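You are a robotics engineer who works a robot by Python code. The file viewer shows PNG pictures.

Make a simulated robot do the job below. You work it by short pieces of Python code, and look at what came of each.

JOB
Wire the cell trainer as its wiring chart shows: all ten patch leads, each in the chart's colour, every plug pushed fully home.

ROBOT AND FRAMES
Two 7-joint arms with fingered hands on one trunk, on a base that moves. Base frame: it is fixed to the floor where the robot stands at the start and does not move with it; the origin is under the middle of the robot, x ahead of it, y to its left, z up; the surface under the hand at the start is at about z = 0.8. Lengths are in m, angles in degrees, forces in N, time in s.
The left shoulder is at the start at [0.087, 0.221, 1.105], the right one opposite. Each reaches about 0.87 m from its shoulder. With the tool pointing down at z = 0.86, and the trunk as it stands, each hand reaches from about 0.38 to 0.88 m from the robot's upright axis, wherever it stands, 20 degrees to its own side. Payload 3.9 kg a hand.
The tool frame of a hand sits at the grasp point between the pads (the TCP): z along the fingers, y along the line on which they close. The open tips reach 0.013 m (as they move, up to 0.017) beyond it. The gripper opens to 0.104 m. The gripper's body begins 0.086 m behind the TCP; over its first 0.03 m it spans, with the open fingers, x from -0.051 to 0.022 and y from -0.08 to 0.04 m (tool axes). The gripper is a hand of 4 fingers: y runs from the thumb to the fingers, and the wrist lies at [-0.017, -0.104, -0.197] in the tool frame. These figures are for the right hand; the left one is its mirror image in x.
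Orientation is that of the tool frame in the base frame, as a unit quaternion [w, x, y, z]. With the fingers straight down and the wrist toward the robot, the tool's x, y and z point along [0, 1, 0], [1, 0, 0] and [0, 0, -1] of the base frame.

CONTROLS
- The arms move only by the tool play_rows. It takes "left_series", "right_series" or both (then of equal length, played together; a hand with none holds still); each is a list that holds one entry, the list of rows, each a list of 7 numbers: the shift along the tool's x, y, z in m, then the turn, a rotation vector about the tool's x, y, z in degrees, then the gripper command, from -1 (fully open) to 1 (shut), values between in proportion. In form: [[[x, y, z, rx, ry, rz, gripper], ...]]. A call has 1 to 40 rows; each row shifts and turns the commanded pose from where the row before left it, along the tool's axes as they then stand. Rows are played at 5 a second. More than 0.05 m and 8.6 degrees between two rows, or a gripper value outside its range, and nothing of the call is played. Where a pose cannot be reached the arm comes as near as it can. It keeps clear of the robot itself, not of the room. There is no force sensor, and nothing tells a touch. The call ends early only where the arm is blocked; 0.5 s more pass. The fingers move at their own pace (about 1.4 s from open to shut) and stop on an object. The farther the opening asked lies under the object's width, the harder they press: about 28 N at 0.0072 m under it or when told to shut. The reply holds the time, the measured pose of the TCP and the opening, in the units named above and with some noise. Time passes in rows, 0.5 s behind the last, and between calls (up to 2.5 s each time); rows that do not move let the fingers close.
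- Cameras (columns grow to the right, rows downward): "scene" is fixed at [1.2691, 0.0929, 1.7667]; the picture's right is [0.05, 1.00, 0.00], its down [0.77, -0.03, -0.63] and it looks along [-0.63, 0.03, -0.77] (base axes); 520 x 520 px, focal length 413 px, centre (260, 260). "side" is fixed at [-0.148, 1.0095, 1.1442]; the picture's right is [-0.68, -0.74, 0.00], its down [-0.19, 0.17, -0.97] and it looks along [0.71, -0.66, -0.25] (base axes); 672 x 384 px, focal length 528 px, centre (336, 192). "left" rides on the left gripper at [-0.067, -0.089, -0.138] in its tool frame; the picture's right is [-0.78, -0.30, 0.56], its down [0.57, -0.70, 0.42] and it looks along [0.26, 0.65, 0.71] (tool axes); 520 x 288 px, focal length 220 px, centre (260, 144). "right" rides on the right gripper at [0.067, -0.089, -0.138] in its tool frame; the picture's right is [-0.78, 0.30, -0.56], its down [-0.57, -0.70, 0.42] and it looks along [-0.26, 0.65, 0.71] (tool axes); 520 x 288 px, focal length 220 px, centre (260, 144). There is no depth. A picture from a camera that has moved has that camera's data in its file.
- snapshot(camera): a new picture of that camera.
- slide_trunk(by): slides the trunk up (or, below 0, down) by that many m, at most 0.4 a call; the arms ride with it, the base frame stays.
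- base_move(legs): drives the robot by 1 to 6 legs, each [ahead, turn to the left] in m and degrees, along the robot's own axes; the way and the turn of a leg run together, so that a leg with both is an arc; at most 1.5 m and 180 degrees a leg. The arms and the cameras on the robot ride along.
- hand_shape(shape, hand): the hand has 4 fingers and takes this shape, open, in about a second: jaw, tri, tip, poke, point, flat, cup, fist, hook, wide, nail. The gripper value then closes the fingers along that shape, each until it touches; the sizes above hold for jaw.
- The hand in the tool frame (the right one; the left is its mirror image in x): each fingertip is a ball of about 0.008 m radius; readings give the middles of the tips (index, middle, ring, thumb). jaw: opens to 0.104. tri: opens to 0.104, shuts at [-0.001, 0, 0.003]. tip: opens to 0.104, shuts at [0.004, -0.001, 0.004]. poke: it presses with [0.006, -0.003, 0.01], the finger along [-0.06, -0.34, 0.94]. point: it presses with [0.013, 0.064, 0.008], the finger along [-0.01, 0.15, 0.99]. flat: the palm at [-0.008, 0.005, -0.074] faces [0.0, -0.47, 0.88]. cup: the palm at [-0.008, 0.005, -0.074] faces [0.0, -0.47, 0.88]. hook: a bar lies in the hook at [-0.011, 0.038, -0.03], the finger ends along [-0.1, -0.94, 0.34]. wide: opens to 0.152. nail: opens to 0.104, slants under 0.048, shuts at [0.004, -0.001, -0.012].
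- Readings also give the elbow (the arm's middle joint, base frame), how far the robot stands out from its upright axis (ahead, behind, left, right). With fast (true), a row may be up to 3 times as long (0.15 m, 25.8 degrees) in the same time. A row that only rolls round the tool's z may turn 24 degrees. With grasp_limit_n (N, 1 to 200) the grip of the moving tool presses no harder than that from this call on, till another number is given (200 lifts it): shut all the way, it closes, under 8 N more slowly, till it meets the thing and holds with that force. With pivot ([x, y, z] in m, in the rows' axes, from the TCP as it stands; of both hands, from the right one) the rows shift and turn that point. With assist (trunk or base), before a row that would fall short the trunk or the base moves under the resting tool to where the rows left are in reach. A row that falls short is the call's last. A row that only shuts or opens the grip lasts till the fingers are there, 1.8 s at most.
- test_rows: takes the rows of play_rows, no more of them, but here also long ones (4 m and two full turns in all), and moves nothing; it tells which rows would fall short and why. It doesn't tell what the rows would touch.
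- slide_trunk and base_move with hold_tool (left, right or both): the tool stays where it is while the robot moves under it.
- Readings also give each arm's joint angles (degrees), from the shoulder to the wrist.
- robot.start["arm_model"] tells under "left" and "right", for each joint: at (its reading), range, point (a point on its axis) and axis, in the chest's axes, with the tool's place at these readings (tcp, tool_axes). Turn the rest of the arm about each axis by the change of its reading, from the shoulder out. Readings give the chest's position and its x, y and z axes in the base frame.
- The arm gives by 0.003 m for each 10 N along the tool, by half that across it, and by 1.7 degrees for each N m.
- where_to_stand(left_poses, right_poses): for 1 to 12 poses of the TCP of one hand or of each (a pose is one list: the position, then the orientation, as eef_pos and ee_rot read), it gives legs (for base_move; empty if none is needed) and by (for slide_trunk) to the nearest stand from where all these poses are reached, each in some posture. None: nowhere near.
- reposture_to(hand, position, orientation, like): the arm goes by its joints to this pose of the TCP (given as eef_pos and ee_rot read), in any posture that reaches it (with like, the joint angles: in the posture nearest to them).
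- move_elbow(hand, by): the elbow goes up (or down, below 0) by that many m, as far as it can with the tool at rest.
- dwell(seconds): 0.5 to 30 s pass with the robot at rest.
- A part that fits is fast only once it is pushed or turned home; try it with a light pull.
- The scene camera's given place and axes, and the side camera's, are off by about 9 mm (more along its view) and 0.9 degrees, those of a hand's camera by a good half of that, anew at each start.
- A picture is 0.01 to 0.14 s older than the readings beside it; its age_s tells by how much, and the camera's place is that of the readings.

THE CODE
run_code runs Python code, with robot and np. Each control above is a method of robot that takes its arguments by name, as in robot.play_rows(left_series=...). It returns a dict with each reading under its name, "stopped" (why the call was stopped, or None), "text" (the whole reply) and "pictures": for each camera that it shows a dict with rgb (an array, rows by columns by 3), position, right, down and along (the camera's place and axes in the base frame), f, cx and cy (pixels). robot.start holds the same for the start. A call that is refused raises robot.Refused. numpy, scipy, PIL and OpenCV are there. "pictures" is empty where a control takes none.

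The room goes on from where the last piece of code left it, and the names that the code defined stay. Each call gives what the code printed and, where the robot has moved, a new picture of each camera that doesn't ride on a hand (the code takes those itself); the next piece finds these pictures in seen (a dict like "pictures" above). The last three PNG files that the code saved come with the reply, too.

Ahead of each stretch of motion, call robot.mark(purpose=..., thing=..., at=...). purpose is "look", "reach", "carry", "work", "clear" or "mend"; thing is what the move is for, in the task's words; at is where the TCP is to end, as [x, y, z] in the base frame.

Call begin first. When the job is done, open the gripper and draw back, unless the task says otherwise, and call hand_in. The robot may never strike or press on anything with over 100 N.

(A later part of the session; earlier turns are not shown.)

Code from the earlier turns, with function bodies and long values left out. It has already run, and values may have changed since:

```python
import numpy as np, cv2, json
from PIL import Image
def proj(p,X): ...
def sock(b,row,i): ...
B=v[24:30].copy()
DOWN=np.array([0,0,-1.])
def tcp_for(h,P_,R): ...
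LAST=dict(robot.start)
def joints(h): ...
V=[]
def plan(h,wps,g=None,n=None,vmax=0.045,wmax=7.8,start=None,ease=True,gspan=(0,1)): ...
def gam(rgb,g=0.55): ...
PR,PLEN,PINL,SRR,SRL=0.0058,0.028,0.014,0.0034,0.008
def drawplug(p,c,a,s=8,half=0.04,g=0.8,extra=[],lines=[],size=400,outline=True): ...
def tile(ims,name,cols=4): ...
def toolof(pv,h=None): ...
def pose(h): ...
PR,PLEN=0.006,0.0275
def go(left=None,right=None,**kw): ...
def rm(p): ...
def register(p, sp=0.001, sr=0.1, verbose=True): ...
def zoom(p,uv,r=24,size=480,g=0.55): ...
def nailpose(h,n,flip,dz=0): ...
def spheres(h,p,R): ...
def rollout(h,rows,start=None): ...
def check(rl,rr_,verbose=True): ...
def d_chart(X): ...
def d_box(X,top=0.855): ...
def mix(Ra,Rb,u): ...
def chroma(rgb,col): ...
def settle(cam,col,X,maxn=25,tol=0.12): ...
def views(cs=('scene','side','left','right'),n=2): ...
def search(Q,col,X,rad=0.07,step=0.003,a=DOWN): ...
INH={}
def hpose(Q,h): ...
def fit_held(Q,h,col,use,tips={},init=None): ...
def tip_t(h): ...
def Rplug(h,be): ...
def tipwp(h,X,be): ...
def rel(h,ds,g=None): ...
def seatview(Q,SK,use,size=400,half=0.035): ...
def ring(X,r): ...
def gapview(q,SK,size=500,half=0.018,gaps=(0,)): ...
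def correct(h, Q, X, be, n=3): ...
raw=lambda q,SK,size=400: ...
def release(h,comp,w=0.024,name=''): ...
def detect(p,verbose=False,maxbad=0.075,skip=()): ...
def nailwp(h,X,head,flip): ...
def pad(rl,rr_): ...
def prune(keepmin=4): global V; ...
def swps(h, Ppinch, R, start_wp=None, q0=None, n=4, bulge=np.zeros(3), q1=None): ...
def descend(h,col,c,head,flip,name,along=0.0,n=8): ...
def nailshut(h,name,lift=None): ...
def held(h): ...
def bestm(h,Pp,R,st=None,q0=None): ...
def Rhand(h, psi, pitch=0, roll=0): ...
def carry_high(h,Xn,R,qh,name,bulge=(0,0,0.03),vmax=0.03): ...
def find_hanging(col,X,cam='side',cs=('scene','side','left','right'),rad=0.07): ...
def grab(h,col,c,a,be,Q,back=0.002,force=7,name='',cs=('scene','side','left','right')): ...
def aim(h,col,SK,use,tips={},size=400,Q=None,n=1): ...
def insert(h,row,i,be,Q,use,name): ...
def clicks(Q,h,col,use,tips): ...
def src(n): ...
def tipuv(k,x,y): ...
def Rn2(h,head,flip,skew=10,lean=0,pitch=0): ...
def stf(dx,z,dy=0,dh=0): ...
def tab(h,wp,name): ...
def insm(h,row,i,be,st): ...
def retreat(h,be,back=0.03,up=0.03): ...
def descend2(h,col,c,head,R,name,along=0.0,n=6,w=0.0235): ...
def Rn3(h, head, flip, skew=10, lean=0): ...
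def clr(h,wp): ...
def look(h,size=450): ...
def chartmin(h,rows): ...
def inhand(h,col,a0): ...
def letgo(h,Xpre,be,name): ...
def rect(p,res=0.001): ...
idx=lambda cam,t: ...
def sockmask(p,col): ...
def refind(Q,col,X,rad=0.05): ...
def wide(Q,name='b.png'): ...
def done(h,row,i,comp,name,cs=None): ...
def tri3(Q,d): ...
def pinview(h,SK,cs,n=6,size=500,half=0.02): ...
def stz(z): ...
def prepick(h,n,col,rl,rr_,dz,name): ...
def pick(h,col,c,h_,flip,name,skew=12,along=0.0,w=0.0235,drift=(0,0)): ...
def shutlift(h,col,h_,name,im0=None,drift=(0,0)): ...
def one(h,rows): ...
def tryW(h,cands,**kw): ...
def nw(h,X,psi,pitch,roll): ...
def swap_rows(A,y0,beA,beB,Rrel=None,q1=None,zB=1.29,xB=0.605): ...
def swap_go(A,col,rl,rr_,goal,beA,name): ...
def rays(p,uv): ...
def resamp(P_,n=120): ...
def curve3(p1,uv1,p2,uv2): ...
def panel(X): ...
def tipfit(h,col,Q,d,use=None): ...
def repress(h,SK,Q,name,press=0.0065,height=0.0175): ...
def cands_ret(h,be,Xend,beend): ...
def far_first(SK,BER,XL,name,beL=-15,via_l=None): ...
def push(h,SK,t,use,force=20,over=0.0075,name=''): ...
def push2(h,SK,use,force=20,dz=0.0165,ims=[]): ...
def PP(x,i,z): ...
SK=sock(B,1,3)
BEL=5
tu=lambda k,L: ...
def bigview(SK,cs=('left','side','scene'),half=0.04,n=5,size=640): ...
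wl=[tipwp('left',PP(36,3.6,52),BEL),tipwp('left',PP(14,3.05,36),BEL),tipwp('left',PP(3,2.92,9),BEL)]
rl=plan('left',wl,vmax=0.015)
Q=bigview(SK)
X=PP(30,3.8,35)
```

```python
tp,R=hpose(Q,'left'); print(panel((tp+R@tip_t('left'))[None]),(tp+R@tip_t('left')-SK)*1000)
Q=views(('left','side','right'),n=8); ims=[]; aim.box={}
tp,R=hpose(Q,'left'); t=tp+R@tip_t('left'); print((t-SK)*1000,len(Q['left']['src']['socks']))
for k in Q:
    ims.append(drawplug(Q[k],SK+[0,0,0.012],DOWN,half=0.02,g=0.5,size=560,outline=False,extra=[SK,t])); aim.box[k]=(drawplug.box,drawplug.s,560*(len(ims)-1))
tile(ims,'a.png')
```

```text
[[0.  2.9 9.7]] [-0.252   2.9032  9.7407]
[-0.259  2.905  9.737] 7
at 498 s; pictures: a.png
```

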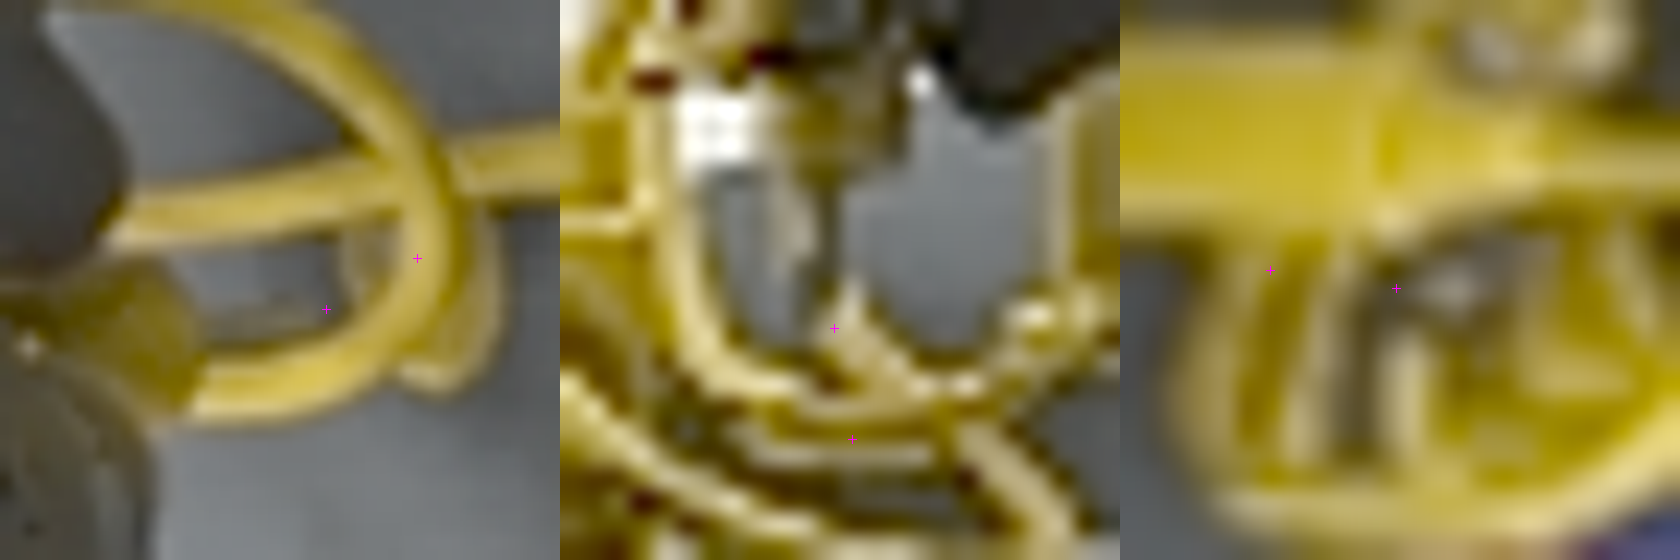

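```python
c,a,t=tipfit('left','y',Q,{'left':(313,308),'side':(824,313)},use=['left','side'])
st_=hpose(Q,'left')
W=[tipwp('left',PP(3,2.93,1.0),BEL),tipwp('left',PP(-9,3.27,1.0),BEL)]
rows=plan('left',W[:1],start=st_,n=2,ease=False); s1=rollout('left',rows,st_)[-1]
rows+=plan('left',W[1:],start=s1,n=4); s2=rollout('left',rows,st_)[-1]
rows+=plan('left',[tipwp('left',PP(0,3,3.0),BEL)],start=s2,n=3)
robot.mark(purpose='mend',thing='sweep the cords off STOP',at=rollout('left',rows)[-1][0].tolist())
r=go(left=rows); print(LAST['left_fingertips'])
Q=bigview(SK,half=0.03)
```

```text
left c [ 1.  -2.3  4.6] alpha 58.8 ay 7.5 grip above base 14.2 tip [-13.2   1.3  28.1] a_w [ 0.083 -0.026 -0.996]
tip - socket [1.5 1.8 9.6] by tips alone [ 0.9  2.1 10. ] [-0.13  0.12  0.24  0.27]
[[-0.0061, 0.0058, 0.0025], [0.0104, 0.0072, 0.0044], [0.0301, -0.0057, -0.0633], [-0.0004, -0.0132, 0.0029]]
at 500 s; pictures: scene, side, b.png, a.png
```

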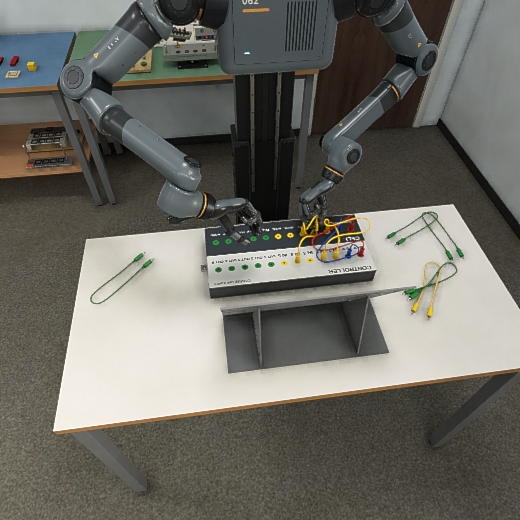

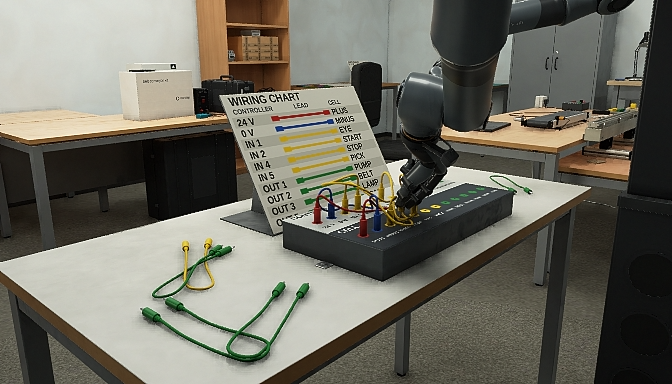

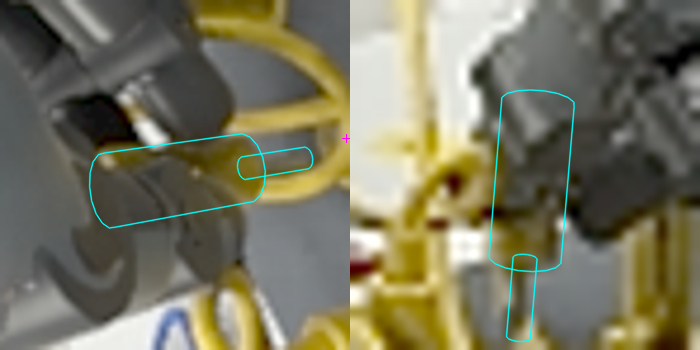

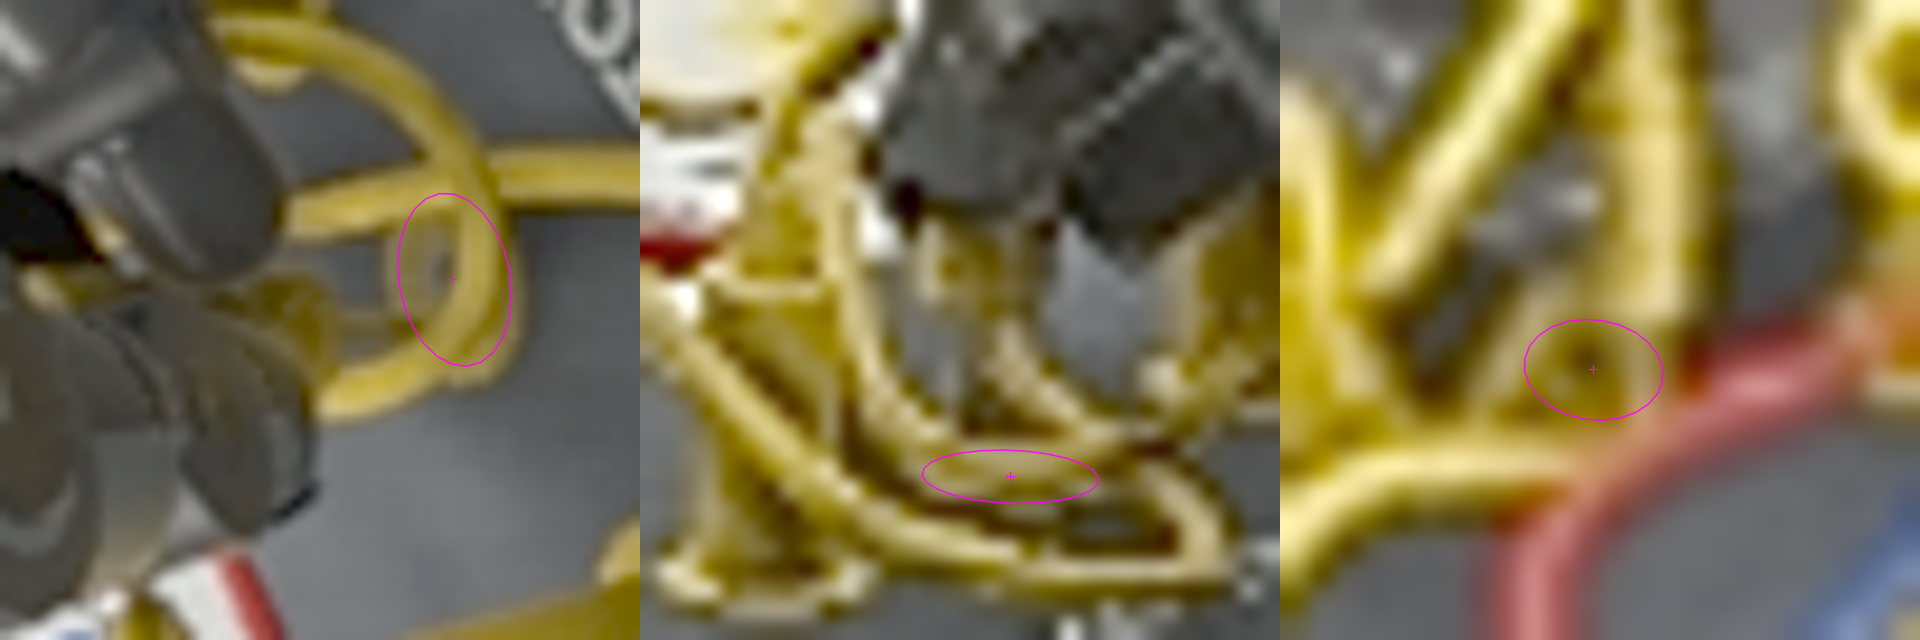

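```python
Q=pinview('left',SK,('left','side'),n=8,size=700,half=0.018)
tp,R=hpose(Q,'left'); print((tp+R@tip_t('left')-SK)*1000,Q['left']['src']['d'],len(Q['left']['src']['socks']))
```

```text
[0.1829 1.1827 3.4264] [-0.0019 -0.0003 -0.0008 -0.0003  0.0006  0.    ] 7
at 500 s; pictures: a.png
```

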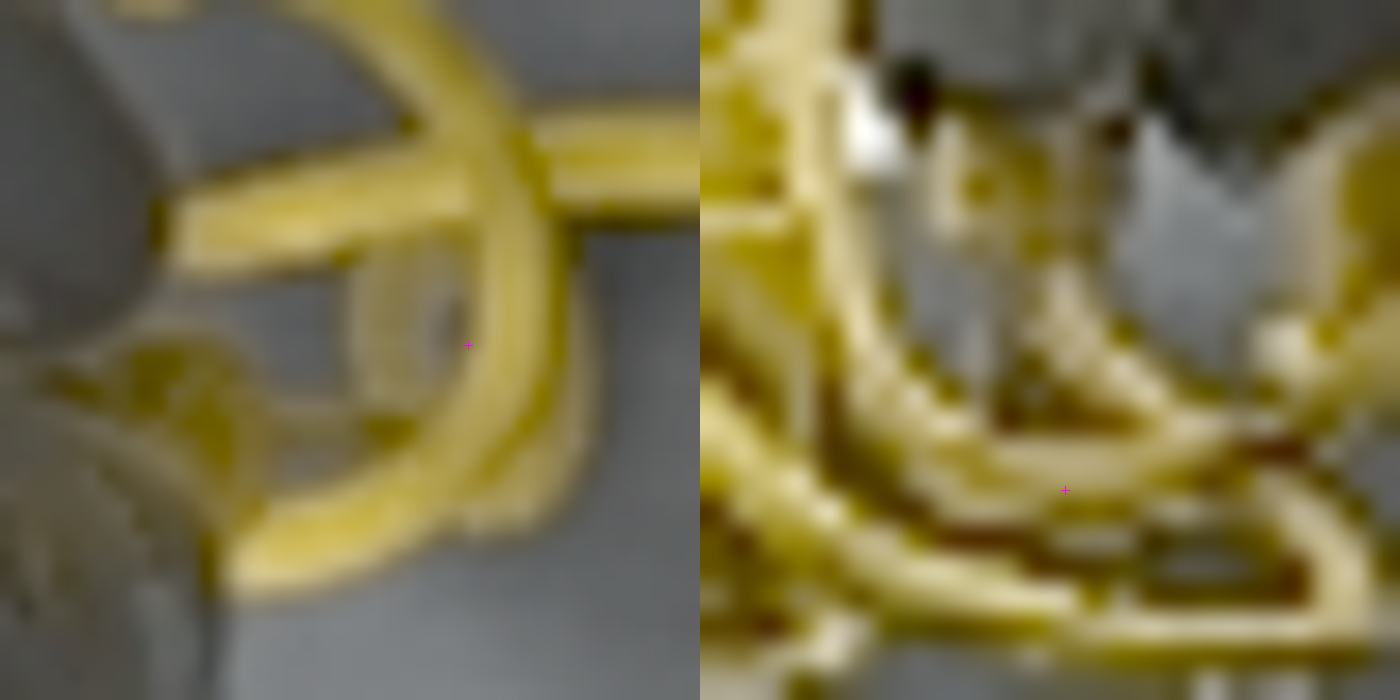

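```python
def addsock(Q,k,row,i,xy,w=5):
    p=Q[k]['src']; p['socks']=[s for s in p['socks'] if (s[0],s[1])!=(row,i)]+[(row,i,tipuv(k,*xy))]*w
    q=register(p); q['src']=p; Q[k]=q
addsock(Q,'left',1,3,(470,327))
c,a,t=tipfit('left','y',Q,{'left':(422,430),'side':(1010,425)},use=['left','side'])
```

```text
reg left 12 [-2.2  0.8  0.2] [ 0.09  0.02 -0.07] rms 0.14
left c [ 1.1 -3.1  4.4] alpha 62.8 ay 4.7 grip above base 14.7 tip [-11.6  -0.8  28.9] a_w [ 0.062  0.055 -0.997]
tip - socket [1.6 4.5 4.8] by tips alone [1.1 4.8 5.4] [ 0.07 -0.08 -0.17 -0.14]
at 500 s; pictures: b.png
```

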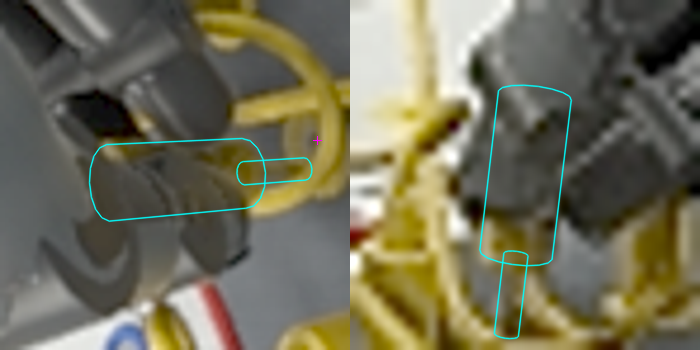

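```python
r=go(left=correct('left',Q,SK+[0,0,0.003],BEL,n=3)); print(LAST['left_fingertips'])
Q=pinview('left',SK,('left','side','scene'),n=8,size=600,half=0.018)
```

```text
[[-0.0064, 0.0044, 0.0034], [0.0104, 0.0072, 0.0044], [0.0301, -0.0057, -0.0633], [-0.0004, -0.0132, 0.0029]]
at 501 s; pictures: scene, side, a.png
```

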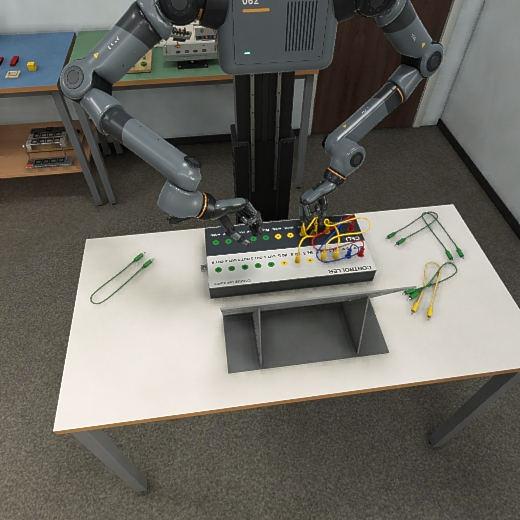

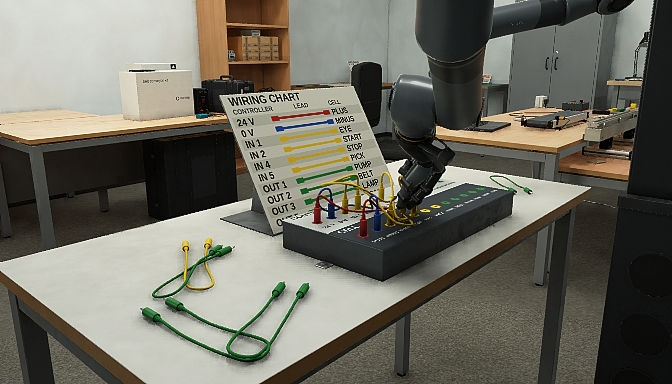

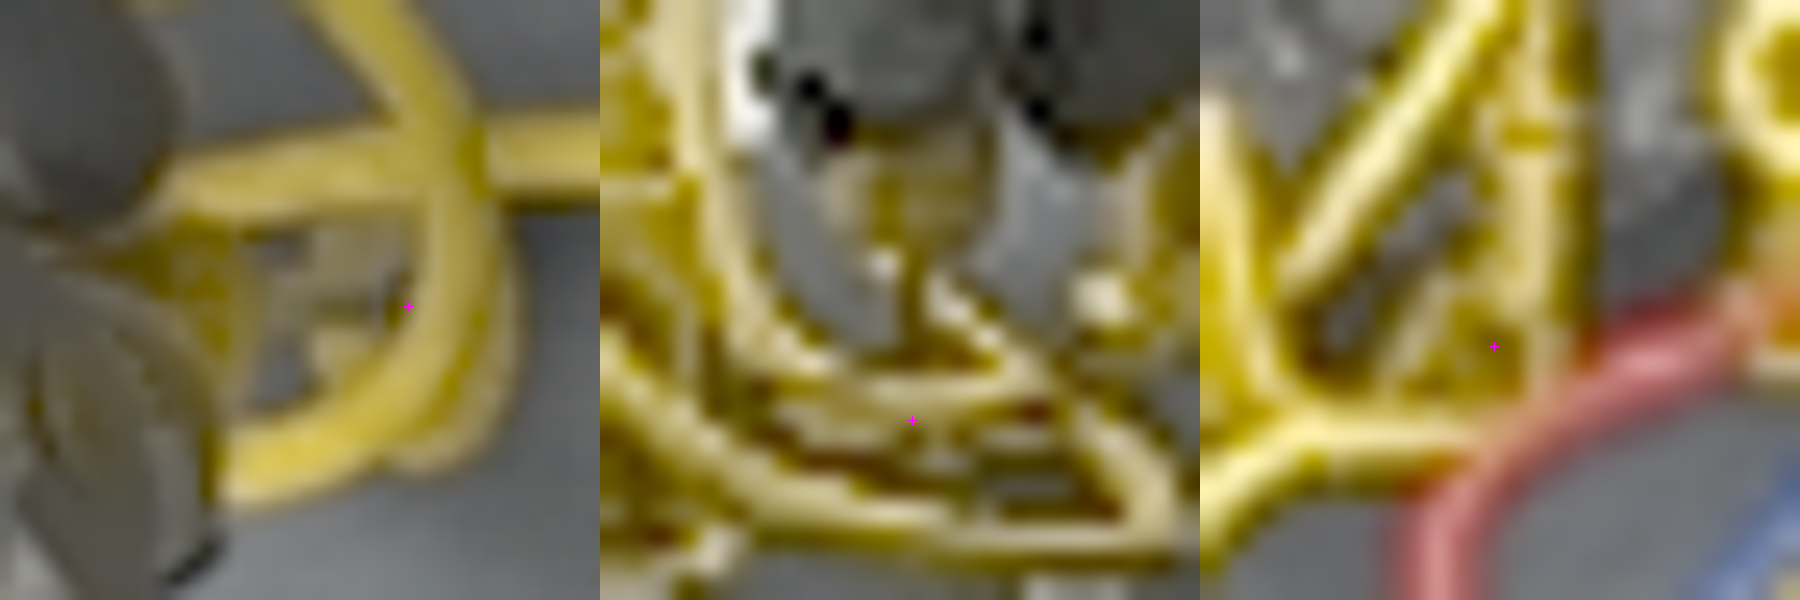

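```python
addsock(Q,'left',1,3,(406,305))
c,a,t=tipfit('left','y',Q,{'left':(374,308),'side':(912,372)},use=['left','side'])
Q,comp=push('left',SK,t,['left','side'],name='yellow plug into STOP'); print(comp)
```

```text
reg left 12 [-2.1  0.2 -1.1] [-0.    0.04  0.03] rms 0.04
left c [ 0.2 -2.3  2.6] alpha 67.6 ay 2.3 grip above base 13.3 tip [-10.4  -1.2  28.2] a_w [ 0.084  0.041 -0.996]
tip - socket [-0.1  0.1  2.8] by tips alone [-1.   0.7  3.7] [-0.1   0.12  0.27  0.2 ]
finger shift 0.0
tip by hand pose [ 0.8 -2.4  1. ]
NOT ENTERED
None
at 503 s; pictures: scene, side, b.png, a.png
```

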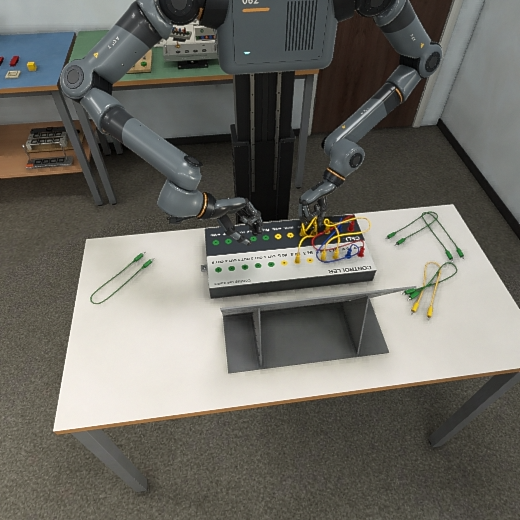

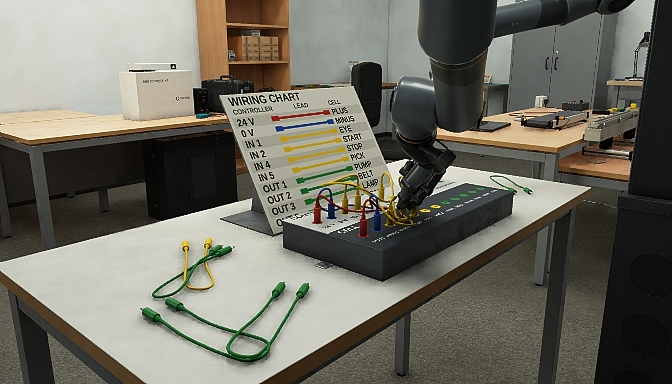

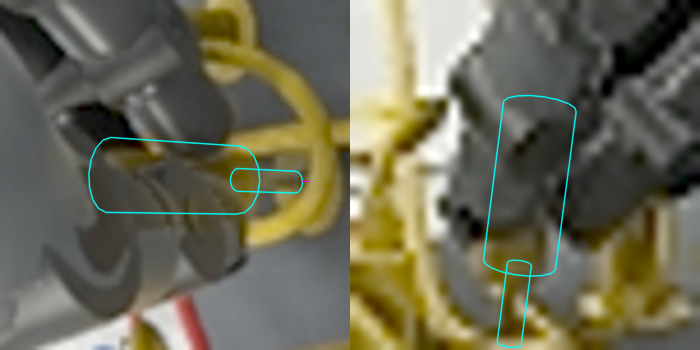

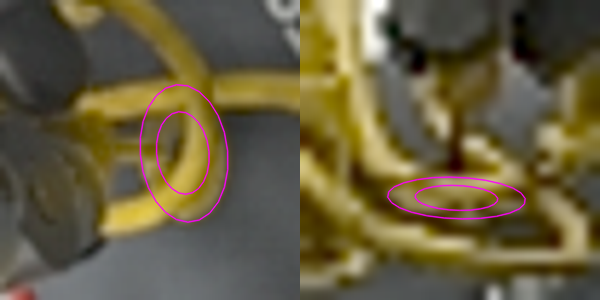

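```python
Q=views(n=6); X=SK+[-0.01,0,0.035]; print(LAST['left_fingertips'],joints('left'))
tile([drawplug(Q[k],X,DOWN,half=0.065,g=0.5,size=750,outline=False,extra=[SK]+[sock(B,1,i)+[0,0,z] for i in (2,4) for z in (0.0275,0.038)]) for k in ('left','side','scene','right')],'a.png',2)
```

```text
[[-0.0064, 0.0044, 0.0034], [0.0104, 0.0072, 0.0044], [0.0298, -0.0048, -0.0641], [-0.0004, -0.0132, 0.0029]] [-13.7  50.9 -61.7 115.1   0.7 -22.3 -31.2]
at 503 s; pictures: a.png
```

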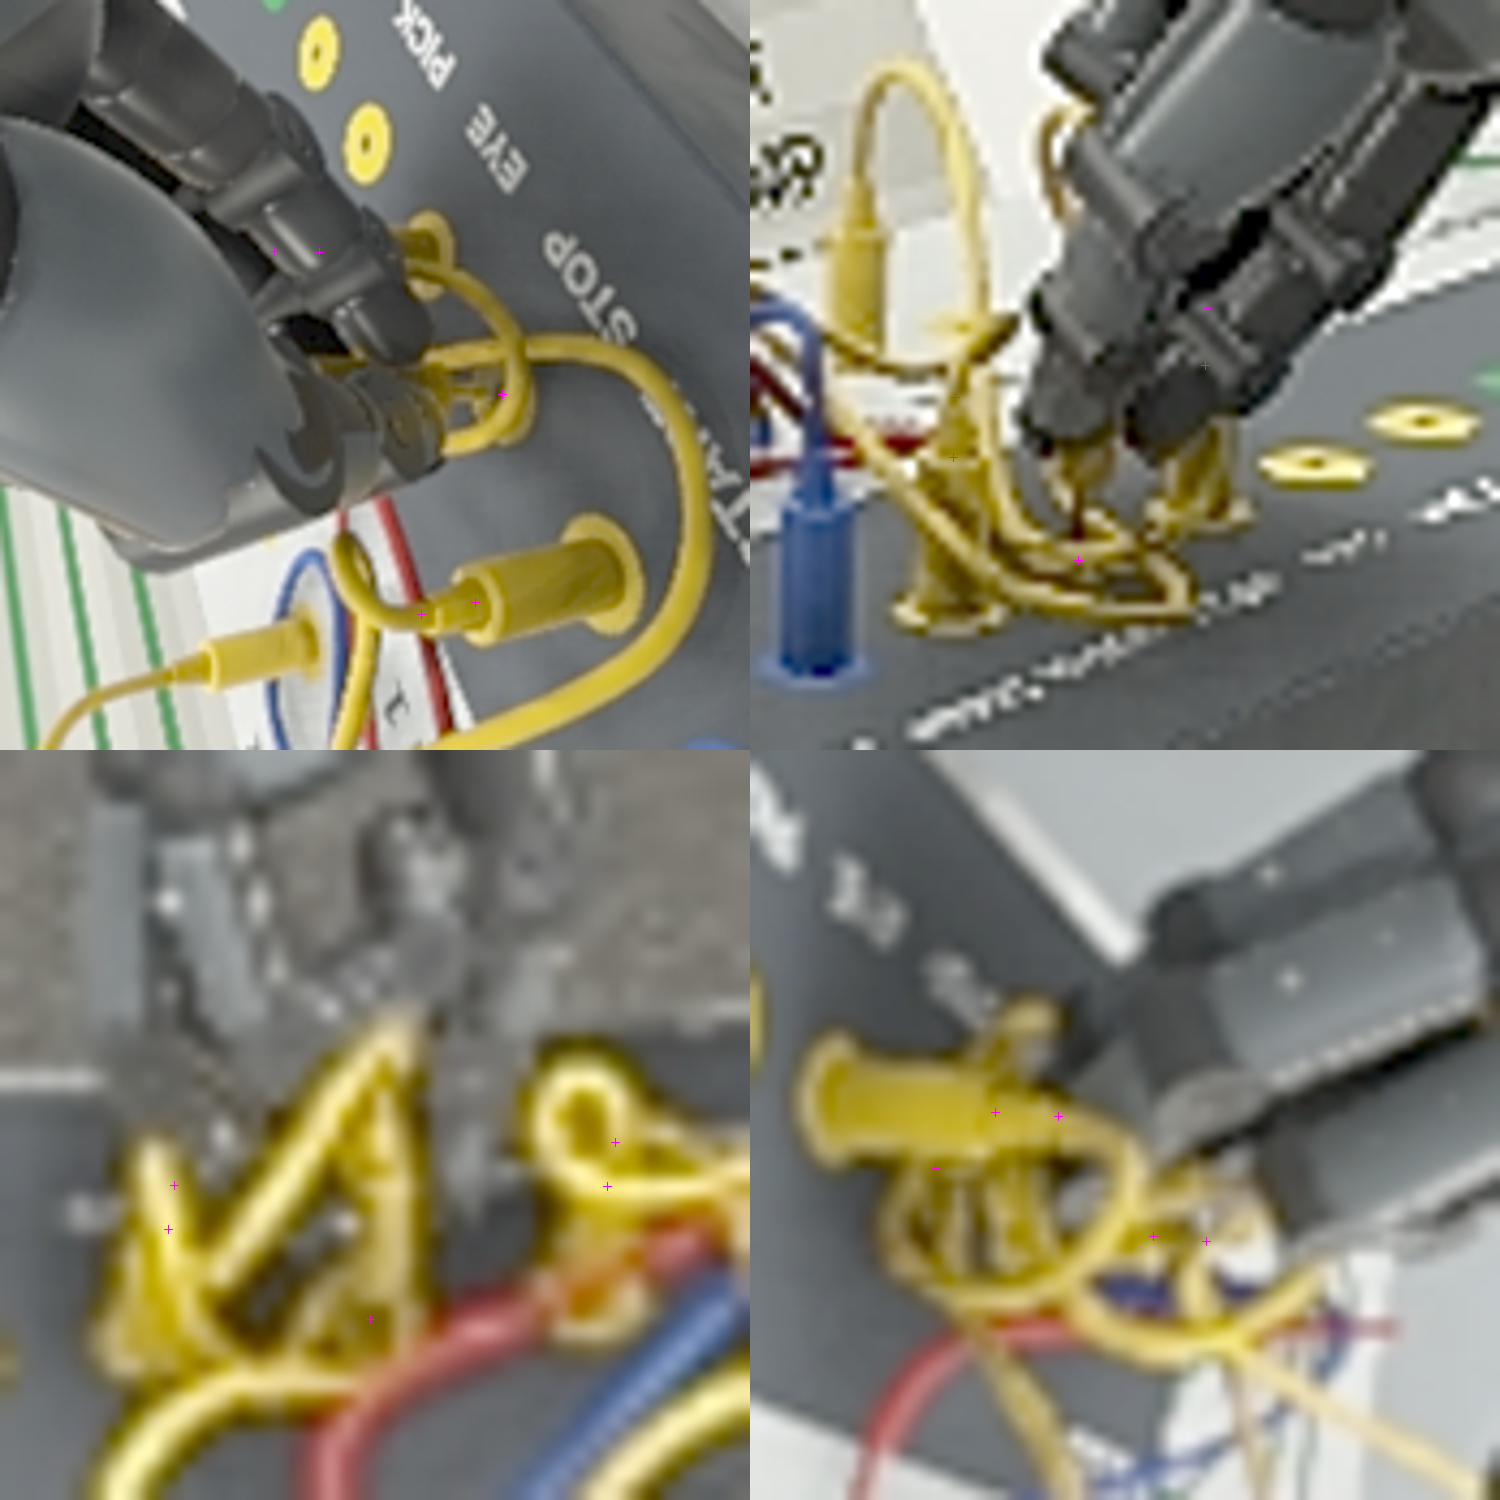

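```python
for p in [p for p in V if p['cam']=='left'][-5:]:
    tp,R=toolof(p); print(p['t'],((tp+R@tip_t('left')-SK)*1000).round(1),(R@INH['left'][1]).round(3),p.get('d',np.zeros(6))[:3])
Q=pinview('left',SK,('left','side'),n=10,size=700,half=0.018)
```

```text
500.3 [4.6 3.9 6. ] [ 0.145  0.097 -0.985] [-0.0019 -0.0003 -0.0008]
500.3 [4.6 3.9 6. ] [ 0.145  0.097 -0.985] [-0.0022  0.0008  0.0002]
501.4 [ 2.  -0.1  3.9] [ 0.085  0.041 -0.996] [-0.0021  0.0002 -0.0011]
502.8 [ 1.8 -3.   1.9] [ 0.097  0.036 -0.995] [-0.0009  0.0006 -0.0008]
502.8 [ 1.8 -3.   1.9] [ 0.097  0.036 -0.995] [-0.0009  0.0007 -0.0008]
at 503 s; pictures: a.png
```

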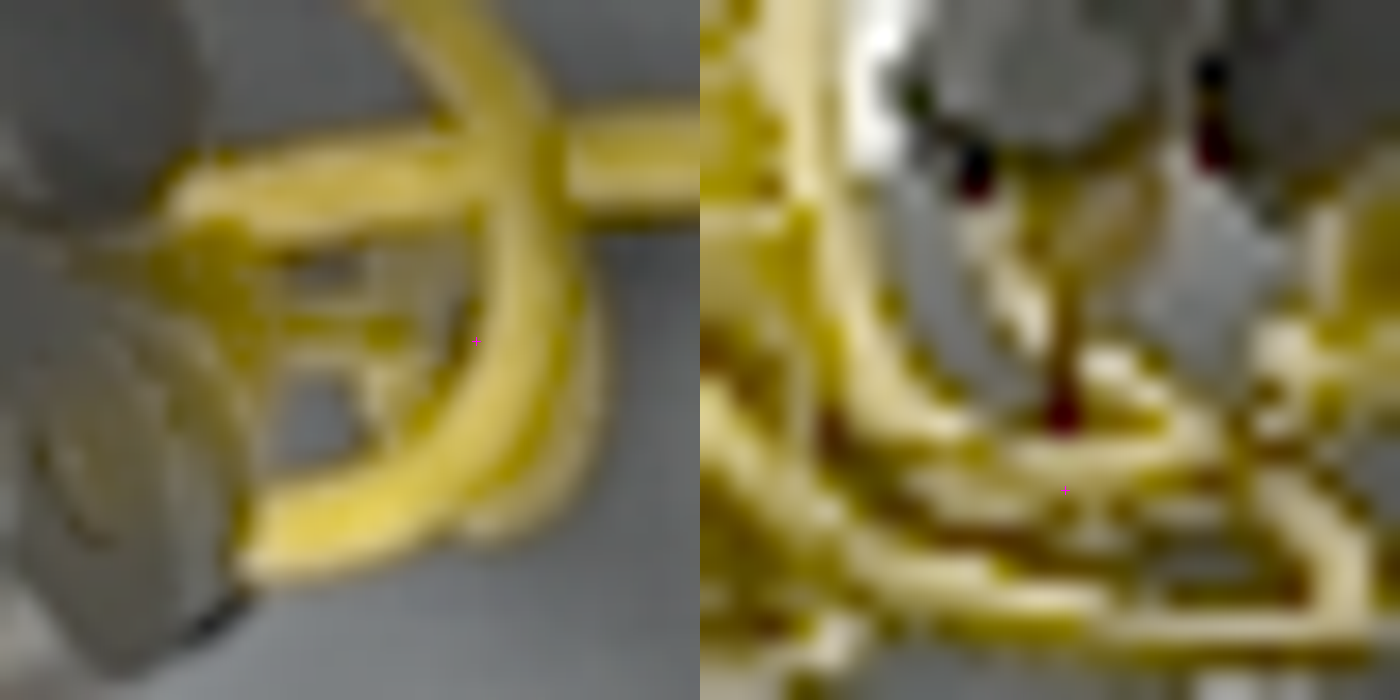

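```python
pa=V[idx('left',501.4)]; pb=V[idx('left',502.8)]; box=(250,165,315,225)
f=lambda p:np.array(Image.fromarray(gam(p['rgb'],0.4)).crop(box).resize((780,720),Image.BICUBIC))
A_,B_=f(pa),f(pb)
for im in (A_,B_):
    for x in range(0,780,60): cv2.line(im,(x,0),(x,12),(0,255,255),1)
    for y in range(0,720,60): cv2.line(im,(0,y),(12,y),(0,255,255),1)
sa=V[idx('side',501.4)]; sb=V[idx('side',502.8)]; box2=(388,195,420,225)
g=lambda p:np.array(Image.fromarray(gam(p['rgb'],0.45)).crop(box2).resize((780,720),Image.BICUBIC))
tile([A_,B_,g(sa),g(sb)],'a.png',2)
```

```text
at 503 s; pictures: a.png
```

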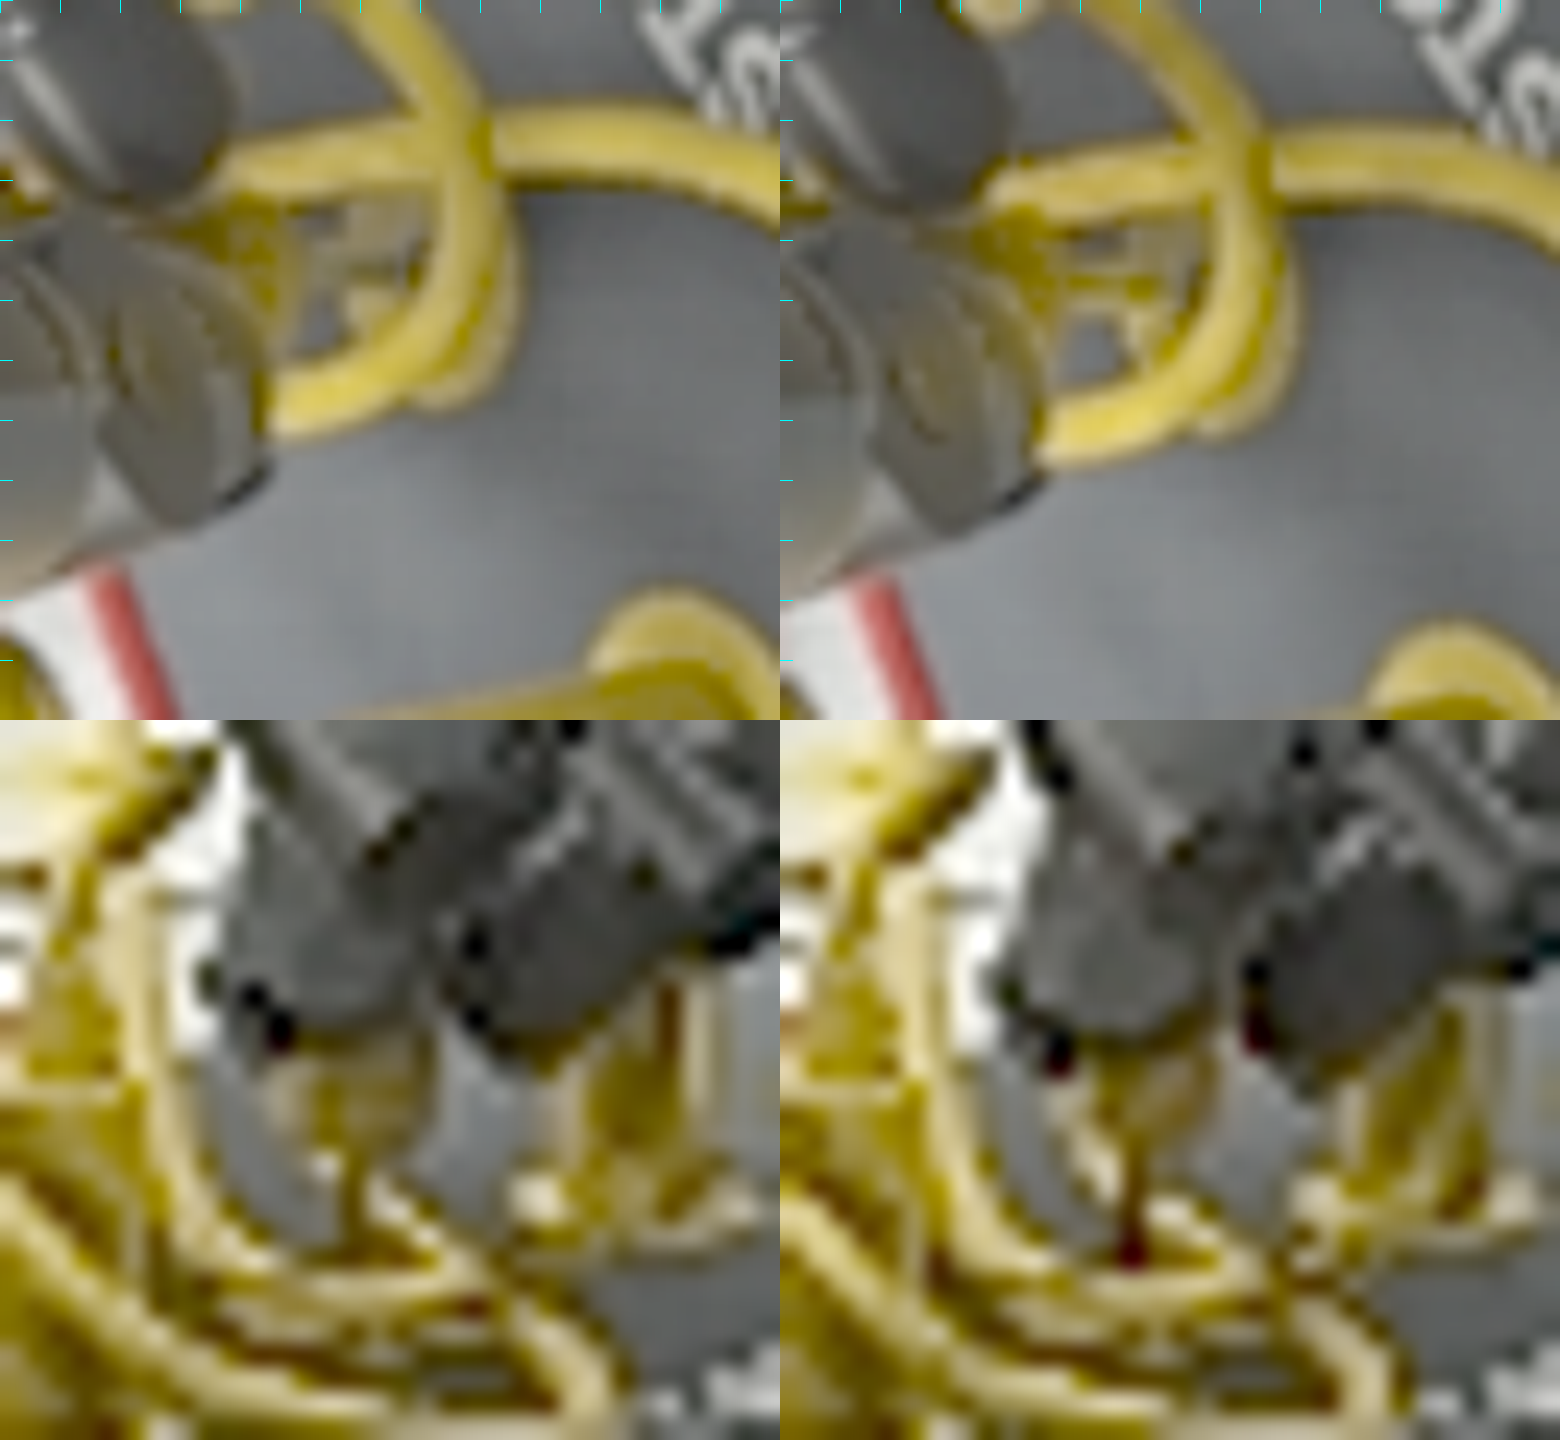

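```python
addsock(Q,'left',1,3,(472,338))
qL=Q['left']; uvt=np.array([250+387/12,165+285/12]); d_=rays(qL,uvt[None])[0]; print(d_,rays(Q['side'],proj(Q['side'],SK)[None])[0],proj(Q['side'],SK))
tp,R=hpose(Q,'left'); a0=R@INH['left'][1]; ims=[]
for z in (3,1.5,0,-1.5):
    t=qL['position']+d_*((SK[2]+z/1000-qL['position'][2])/d_[2]); print(z,((t-SK)*1000).round(1),(R.T@(t-tp)*1000).round(1))
    ims+=[drawplug(Q[k],t-a0*(PLEN/2+PINL),a0,half=0.03,g=0.45,size=400,extra=[SK]) for k in ('left','side')]
tile(ims[0::2]+ims[1::2],'a.png',4)
```

```text
reg left 12 [-1.3  1.  -0.6] [ 0.03  0.03 -0.02] rms 0.04
[ 0.6772 -0.376  -0.6324] [ 0.6065 -0.7354 -0.3023] [402.5195 219.8298]
3 [ 0.1 -0.8  3. ] [-9.8 -2.6 26.6]
1.5 [ 1.7 -1.7  1.5] [-9.1 -1.5 28.6]
0 [ 3.3 -2.5  0. ] [-8.4 -0.4 30.6]
-1.5 [ 4.9 -3.4 -1.5] [-7.7  0.7 32.6]
at 503 s; pictures: a.png
```

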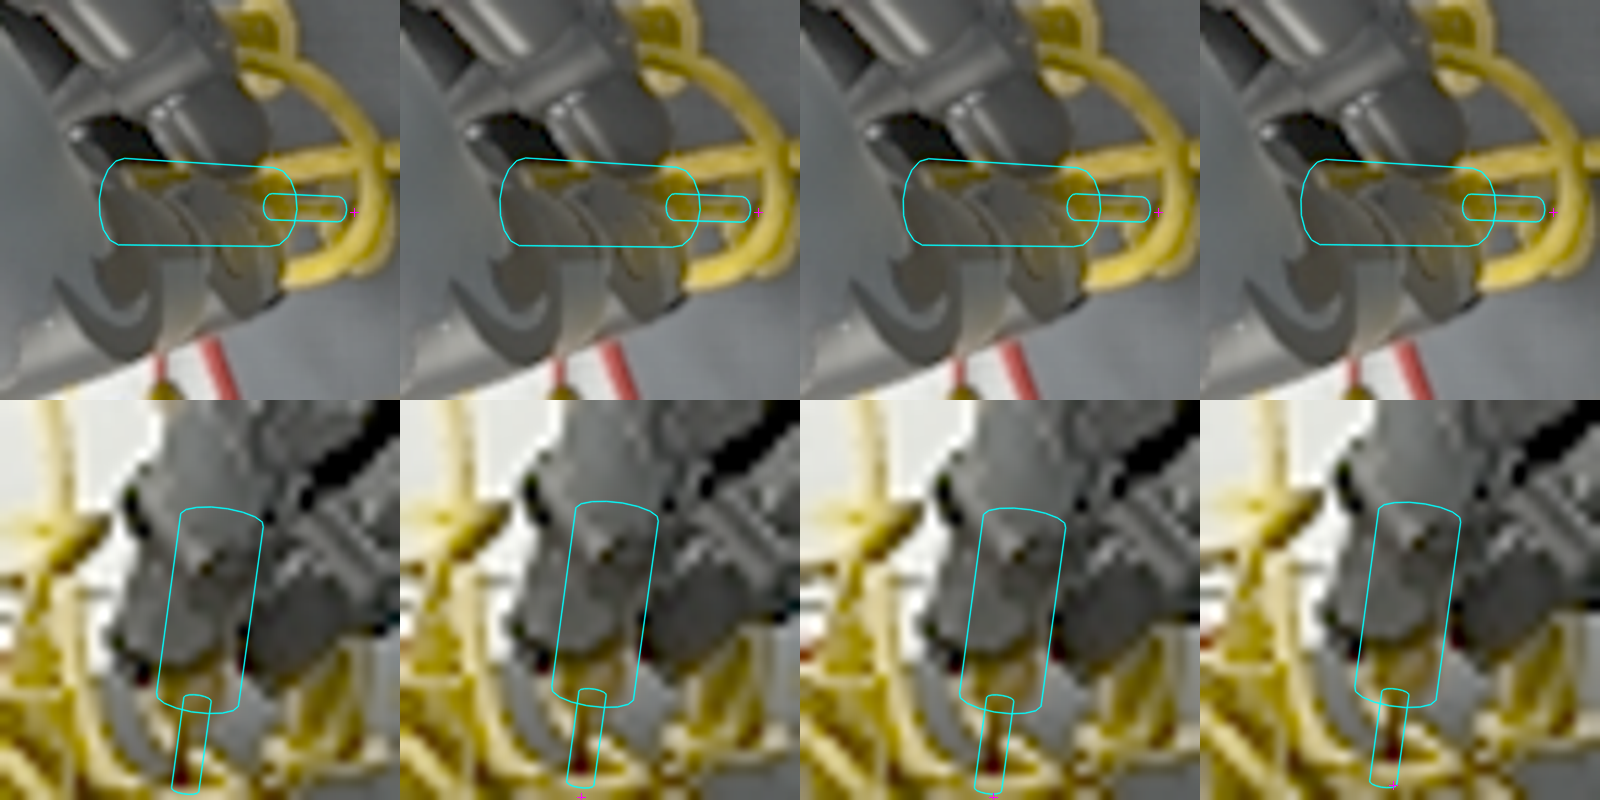

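```python
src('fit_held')
a_t=INH['left'][1]; INH['left']=(np.array([-0.0085,-0.0005,0.0305])-a_t*(PLEN/2+PINL),a_t)
robot.mark(purpose='mend',thing='yellow pin missed the STOP hole',at=(pose('left')[0]+[-0.003,0.001,0.005]).tolist())
r=go(left=rel('left',[[0,0,0.005],[-0.0028,0.0002,0.0045]])); print(LAST['left_fingertips'])
Q=pinview('left',SK,('left','side'),n=8,size=700,half=0.018)
tp,R=hpose(Q,'left'); print((tp+R@tip_t('left')-SK)*1000,R@INH['left'][1],Q['left']['src']['d'])
```

```text
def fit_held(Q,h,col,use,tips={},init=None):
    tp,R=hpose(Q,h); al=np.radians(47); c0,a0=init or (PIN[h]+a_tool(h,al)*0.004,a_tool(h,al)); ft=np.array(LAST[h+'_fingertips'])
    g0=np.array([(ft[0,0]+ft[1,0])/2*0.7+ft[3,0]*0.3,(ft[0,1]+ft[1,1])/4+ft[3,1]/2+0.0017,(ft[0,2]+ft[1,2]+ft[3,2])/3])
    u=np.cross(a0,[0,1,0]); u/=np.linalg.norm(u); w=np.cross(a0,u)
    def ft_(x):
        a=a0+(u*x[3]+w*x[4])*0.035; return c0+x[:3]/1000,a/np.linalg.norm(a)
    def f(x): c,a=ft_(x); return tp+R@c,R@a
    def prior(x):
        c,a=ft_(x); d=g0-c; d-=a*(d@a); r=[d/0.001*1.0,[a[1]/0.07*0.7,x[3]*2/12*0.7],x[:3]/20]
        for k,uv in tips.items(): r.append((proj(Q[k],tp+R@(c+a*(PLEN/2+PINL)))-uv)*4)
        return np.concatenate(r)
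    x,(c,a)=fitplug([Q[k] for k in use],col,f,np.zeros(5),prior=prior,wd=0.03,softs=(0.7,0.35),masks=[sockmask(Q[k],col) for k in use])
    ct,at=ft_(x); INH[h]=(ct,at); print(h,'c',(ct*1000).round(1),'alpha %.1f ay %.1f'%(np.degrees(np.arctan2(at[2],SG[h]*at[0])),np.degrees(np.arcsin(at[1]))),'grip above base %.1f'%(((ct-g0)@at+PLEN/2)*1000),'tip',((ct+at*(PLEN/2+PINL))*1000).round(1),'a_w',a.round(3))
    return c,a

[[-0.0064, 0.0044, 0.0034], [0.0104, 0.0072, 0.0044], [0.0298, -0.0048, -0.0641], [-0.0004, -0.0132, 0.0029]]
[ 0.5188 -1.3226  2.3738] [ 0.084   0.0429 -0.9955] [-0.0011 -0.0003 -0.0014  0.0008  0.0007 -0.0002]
at 511 s; pictures: scene, side, a.png
```

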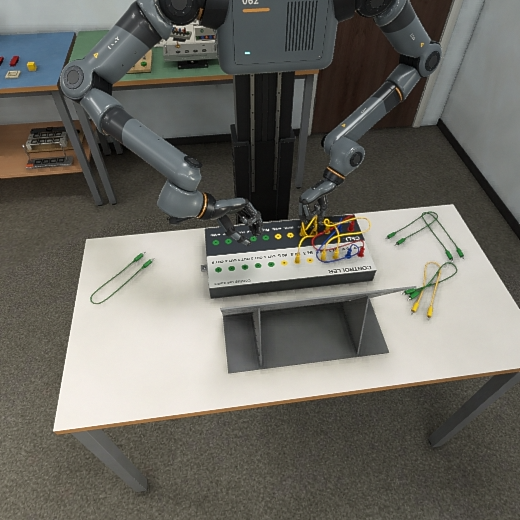

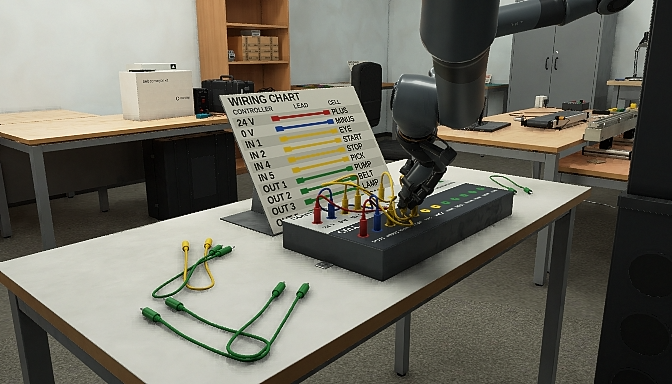

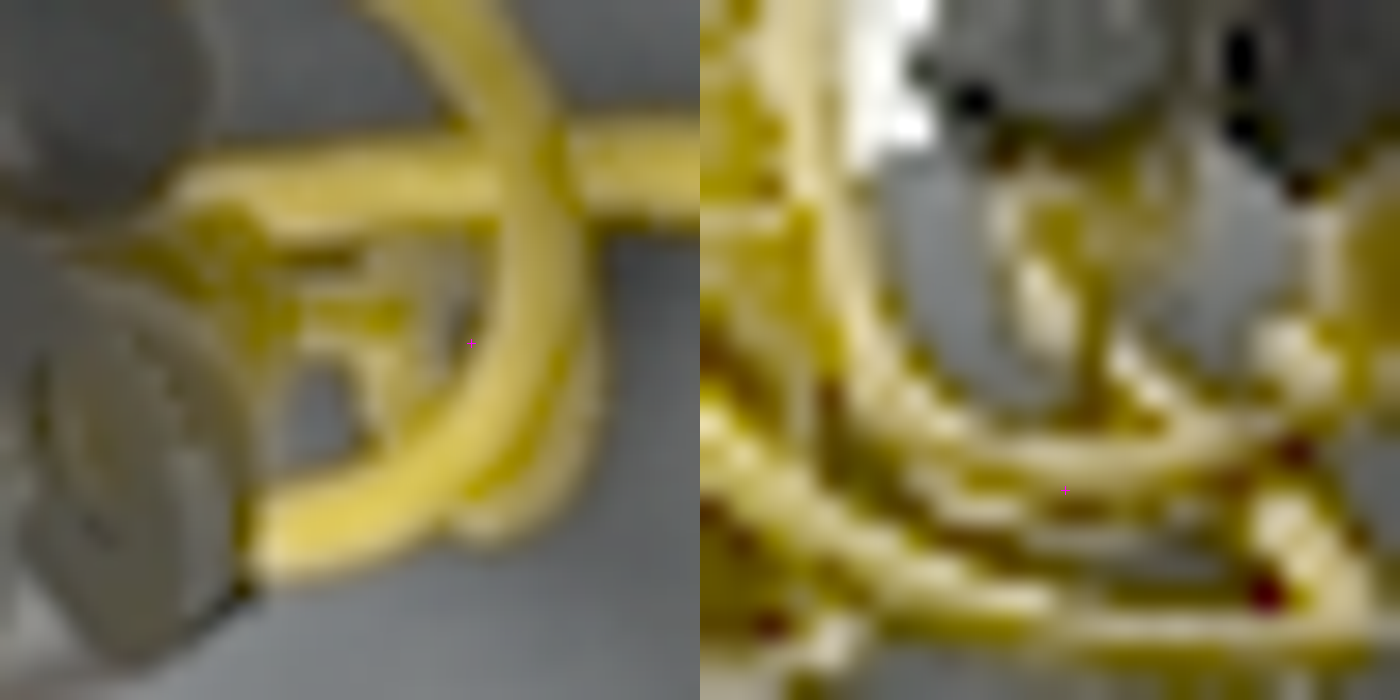

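```python
def raytip(h,Q,xy):
    # keep the tip's distance from the wrist camera, take its direction from the marked pixel
    tp,R=hpose(Q,h); q=Q[h]; t0=tp+R@tip_t(h); d_=rays(q,tipuv(h,*xy)[None])[0]; t=q['position']+d_*((t0-q['position'])@d_)
    c_,a_=INH[h]; INH[h]=(c_+R.T@(t-t0),a_); print('tip - socket',((t-SK)*1000).round(1),'moved',((t-t0)*1000).round(1)); return t
addsock(Q,'left',1,3,(472,335)); t=raytip('left',Q,(417,314))
r=go(left=correct('left',Q,SK+[0,0,0.0025],BEL,n=2))
Q=pinview('left',SK,('left','side'),n=8,size=700,half=0.018)
tp,R=hpose(Q,'left'); print((tp+R@tip_t('left')-SK)*1000,R@INH['left'][1],Q['left']['src']['d'])
```

```text
reg left 12 [-1.4  0.2 -0.7] [ 0.12  0.04 -0.02] rms 0.06
tip - socket [-0.1 -1.4  3.1] moved [-0.3 -0.7  0.1]
[0.0184 0.3255 2.3211] [ 0.0003  0.0018 -1.    ] [-0.001  -0.0004 -0.0005  0.0011  0.0006 -0.0014]
at 522 s; pictures: scene, side, a.png
```

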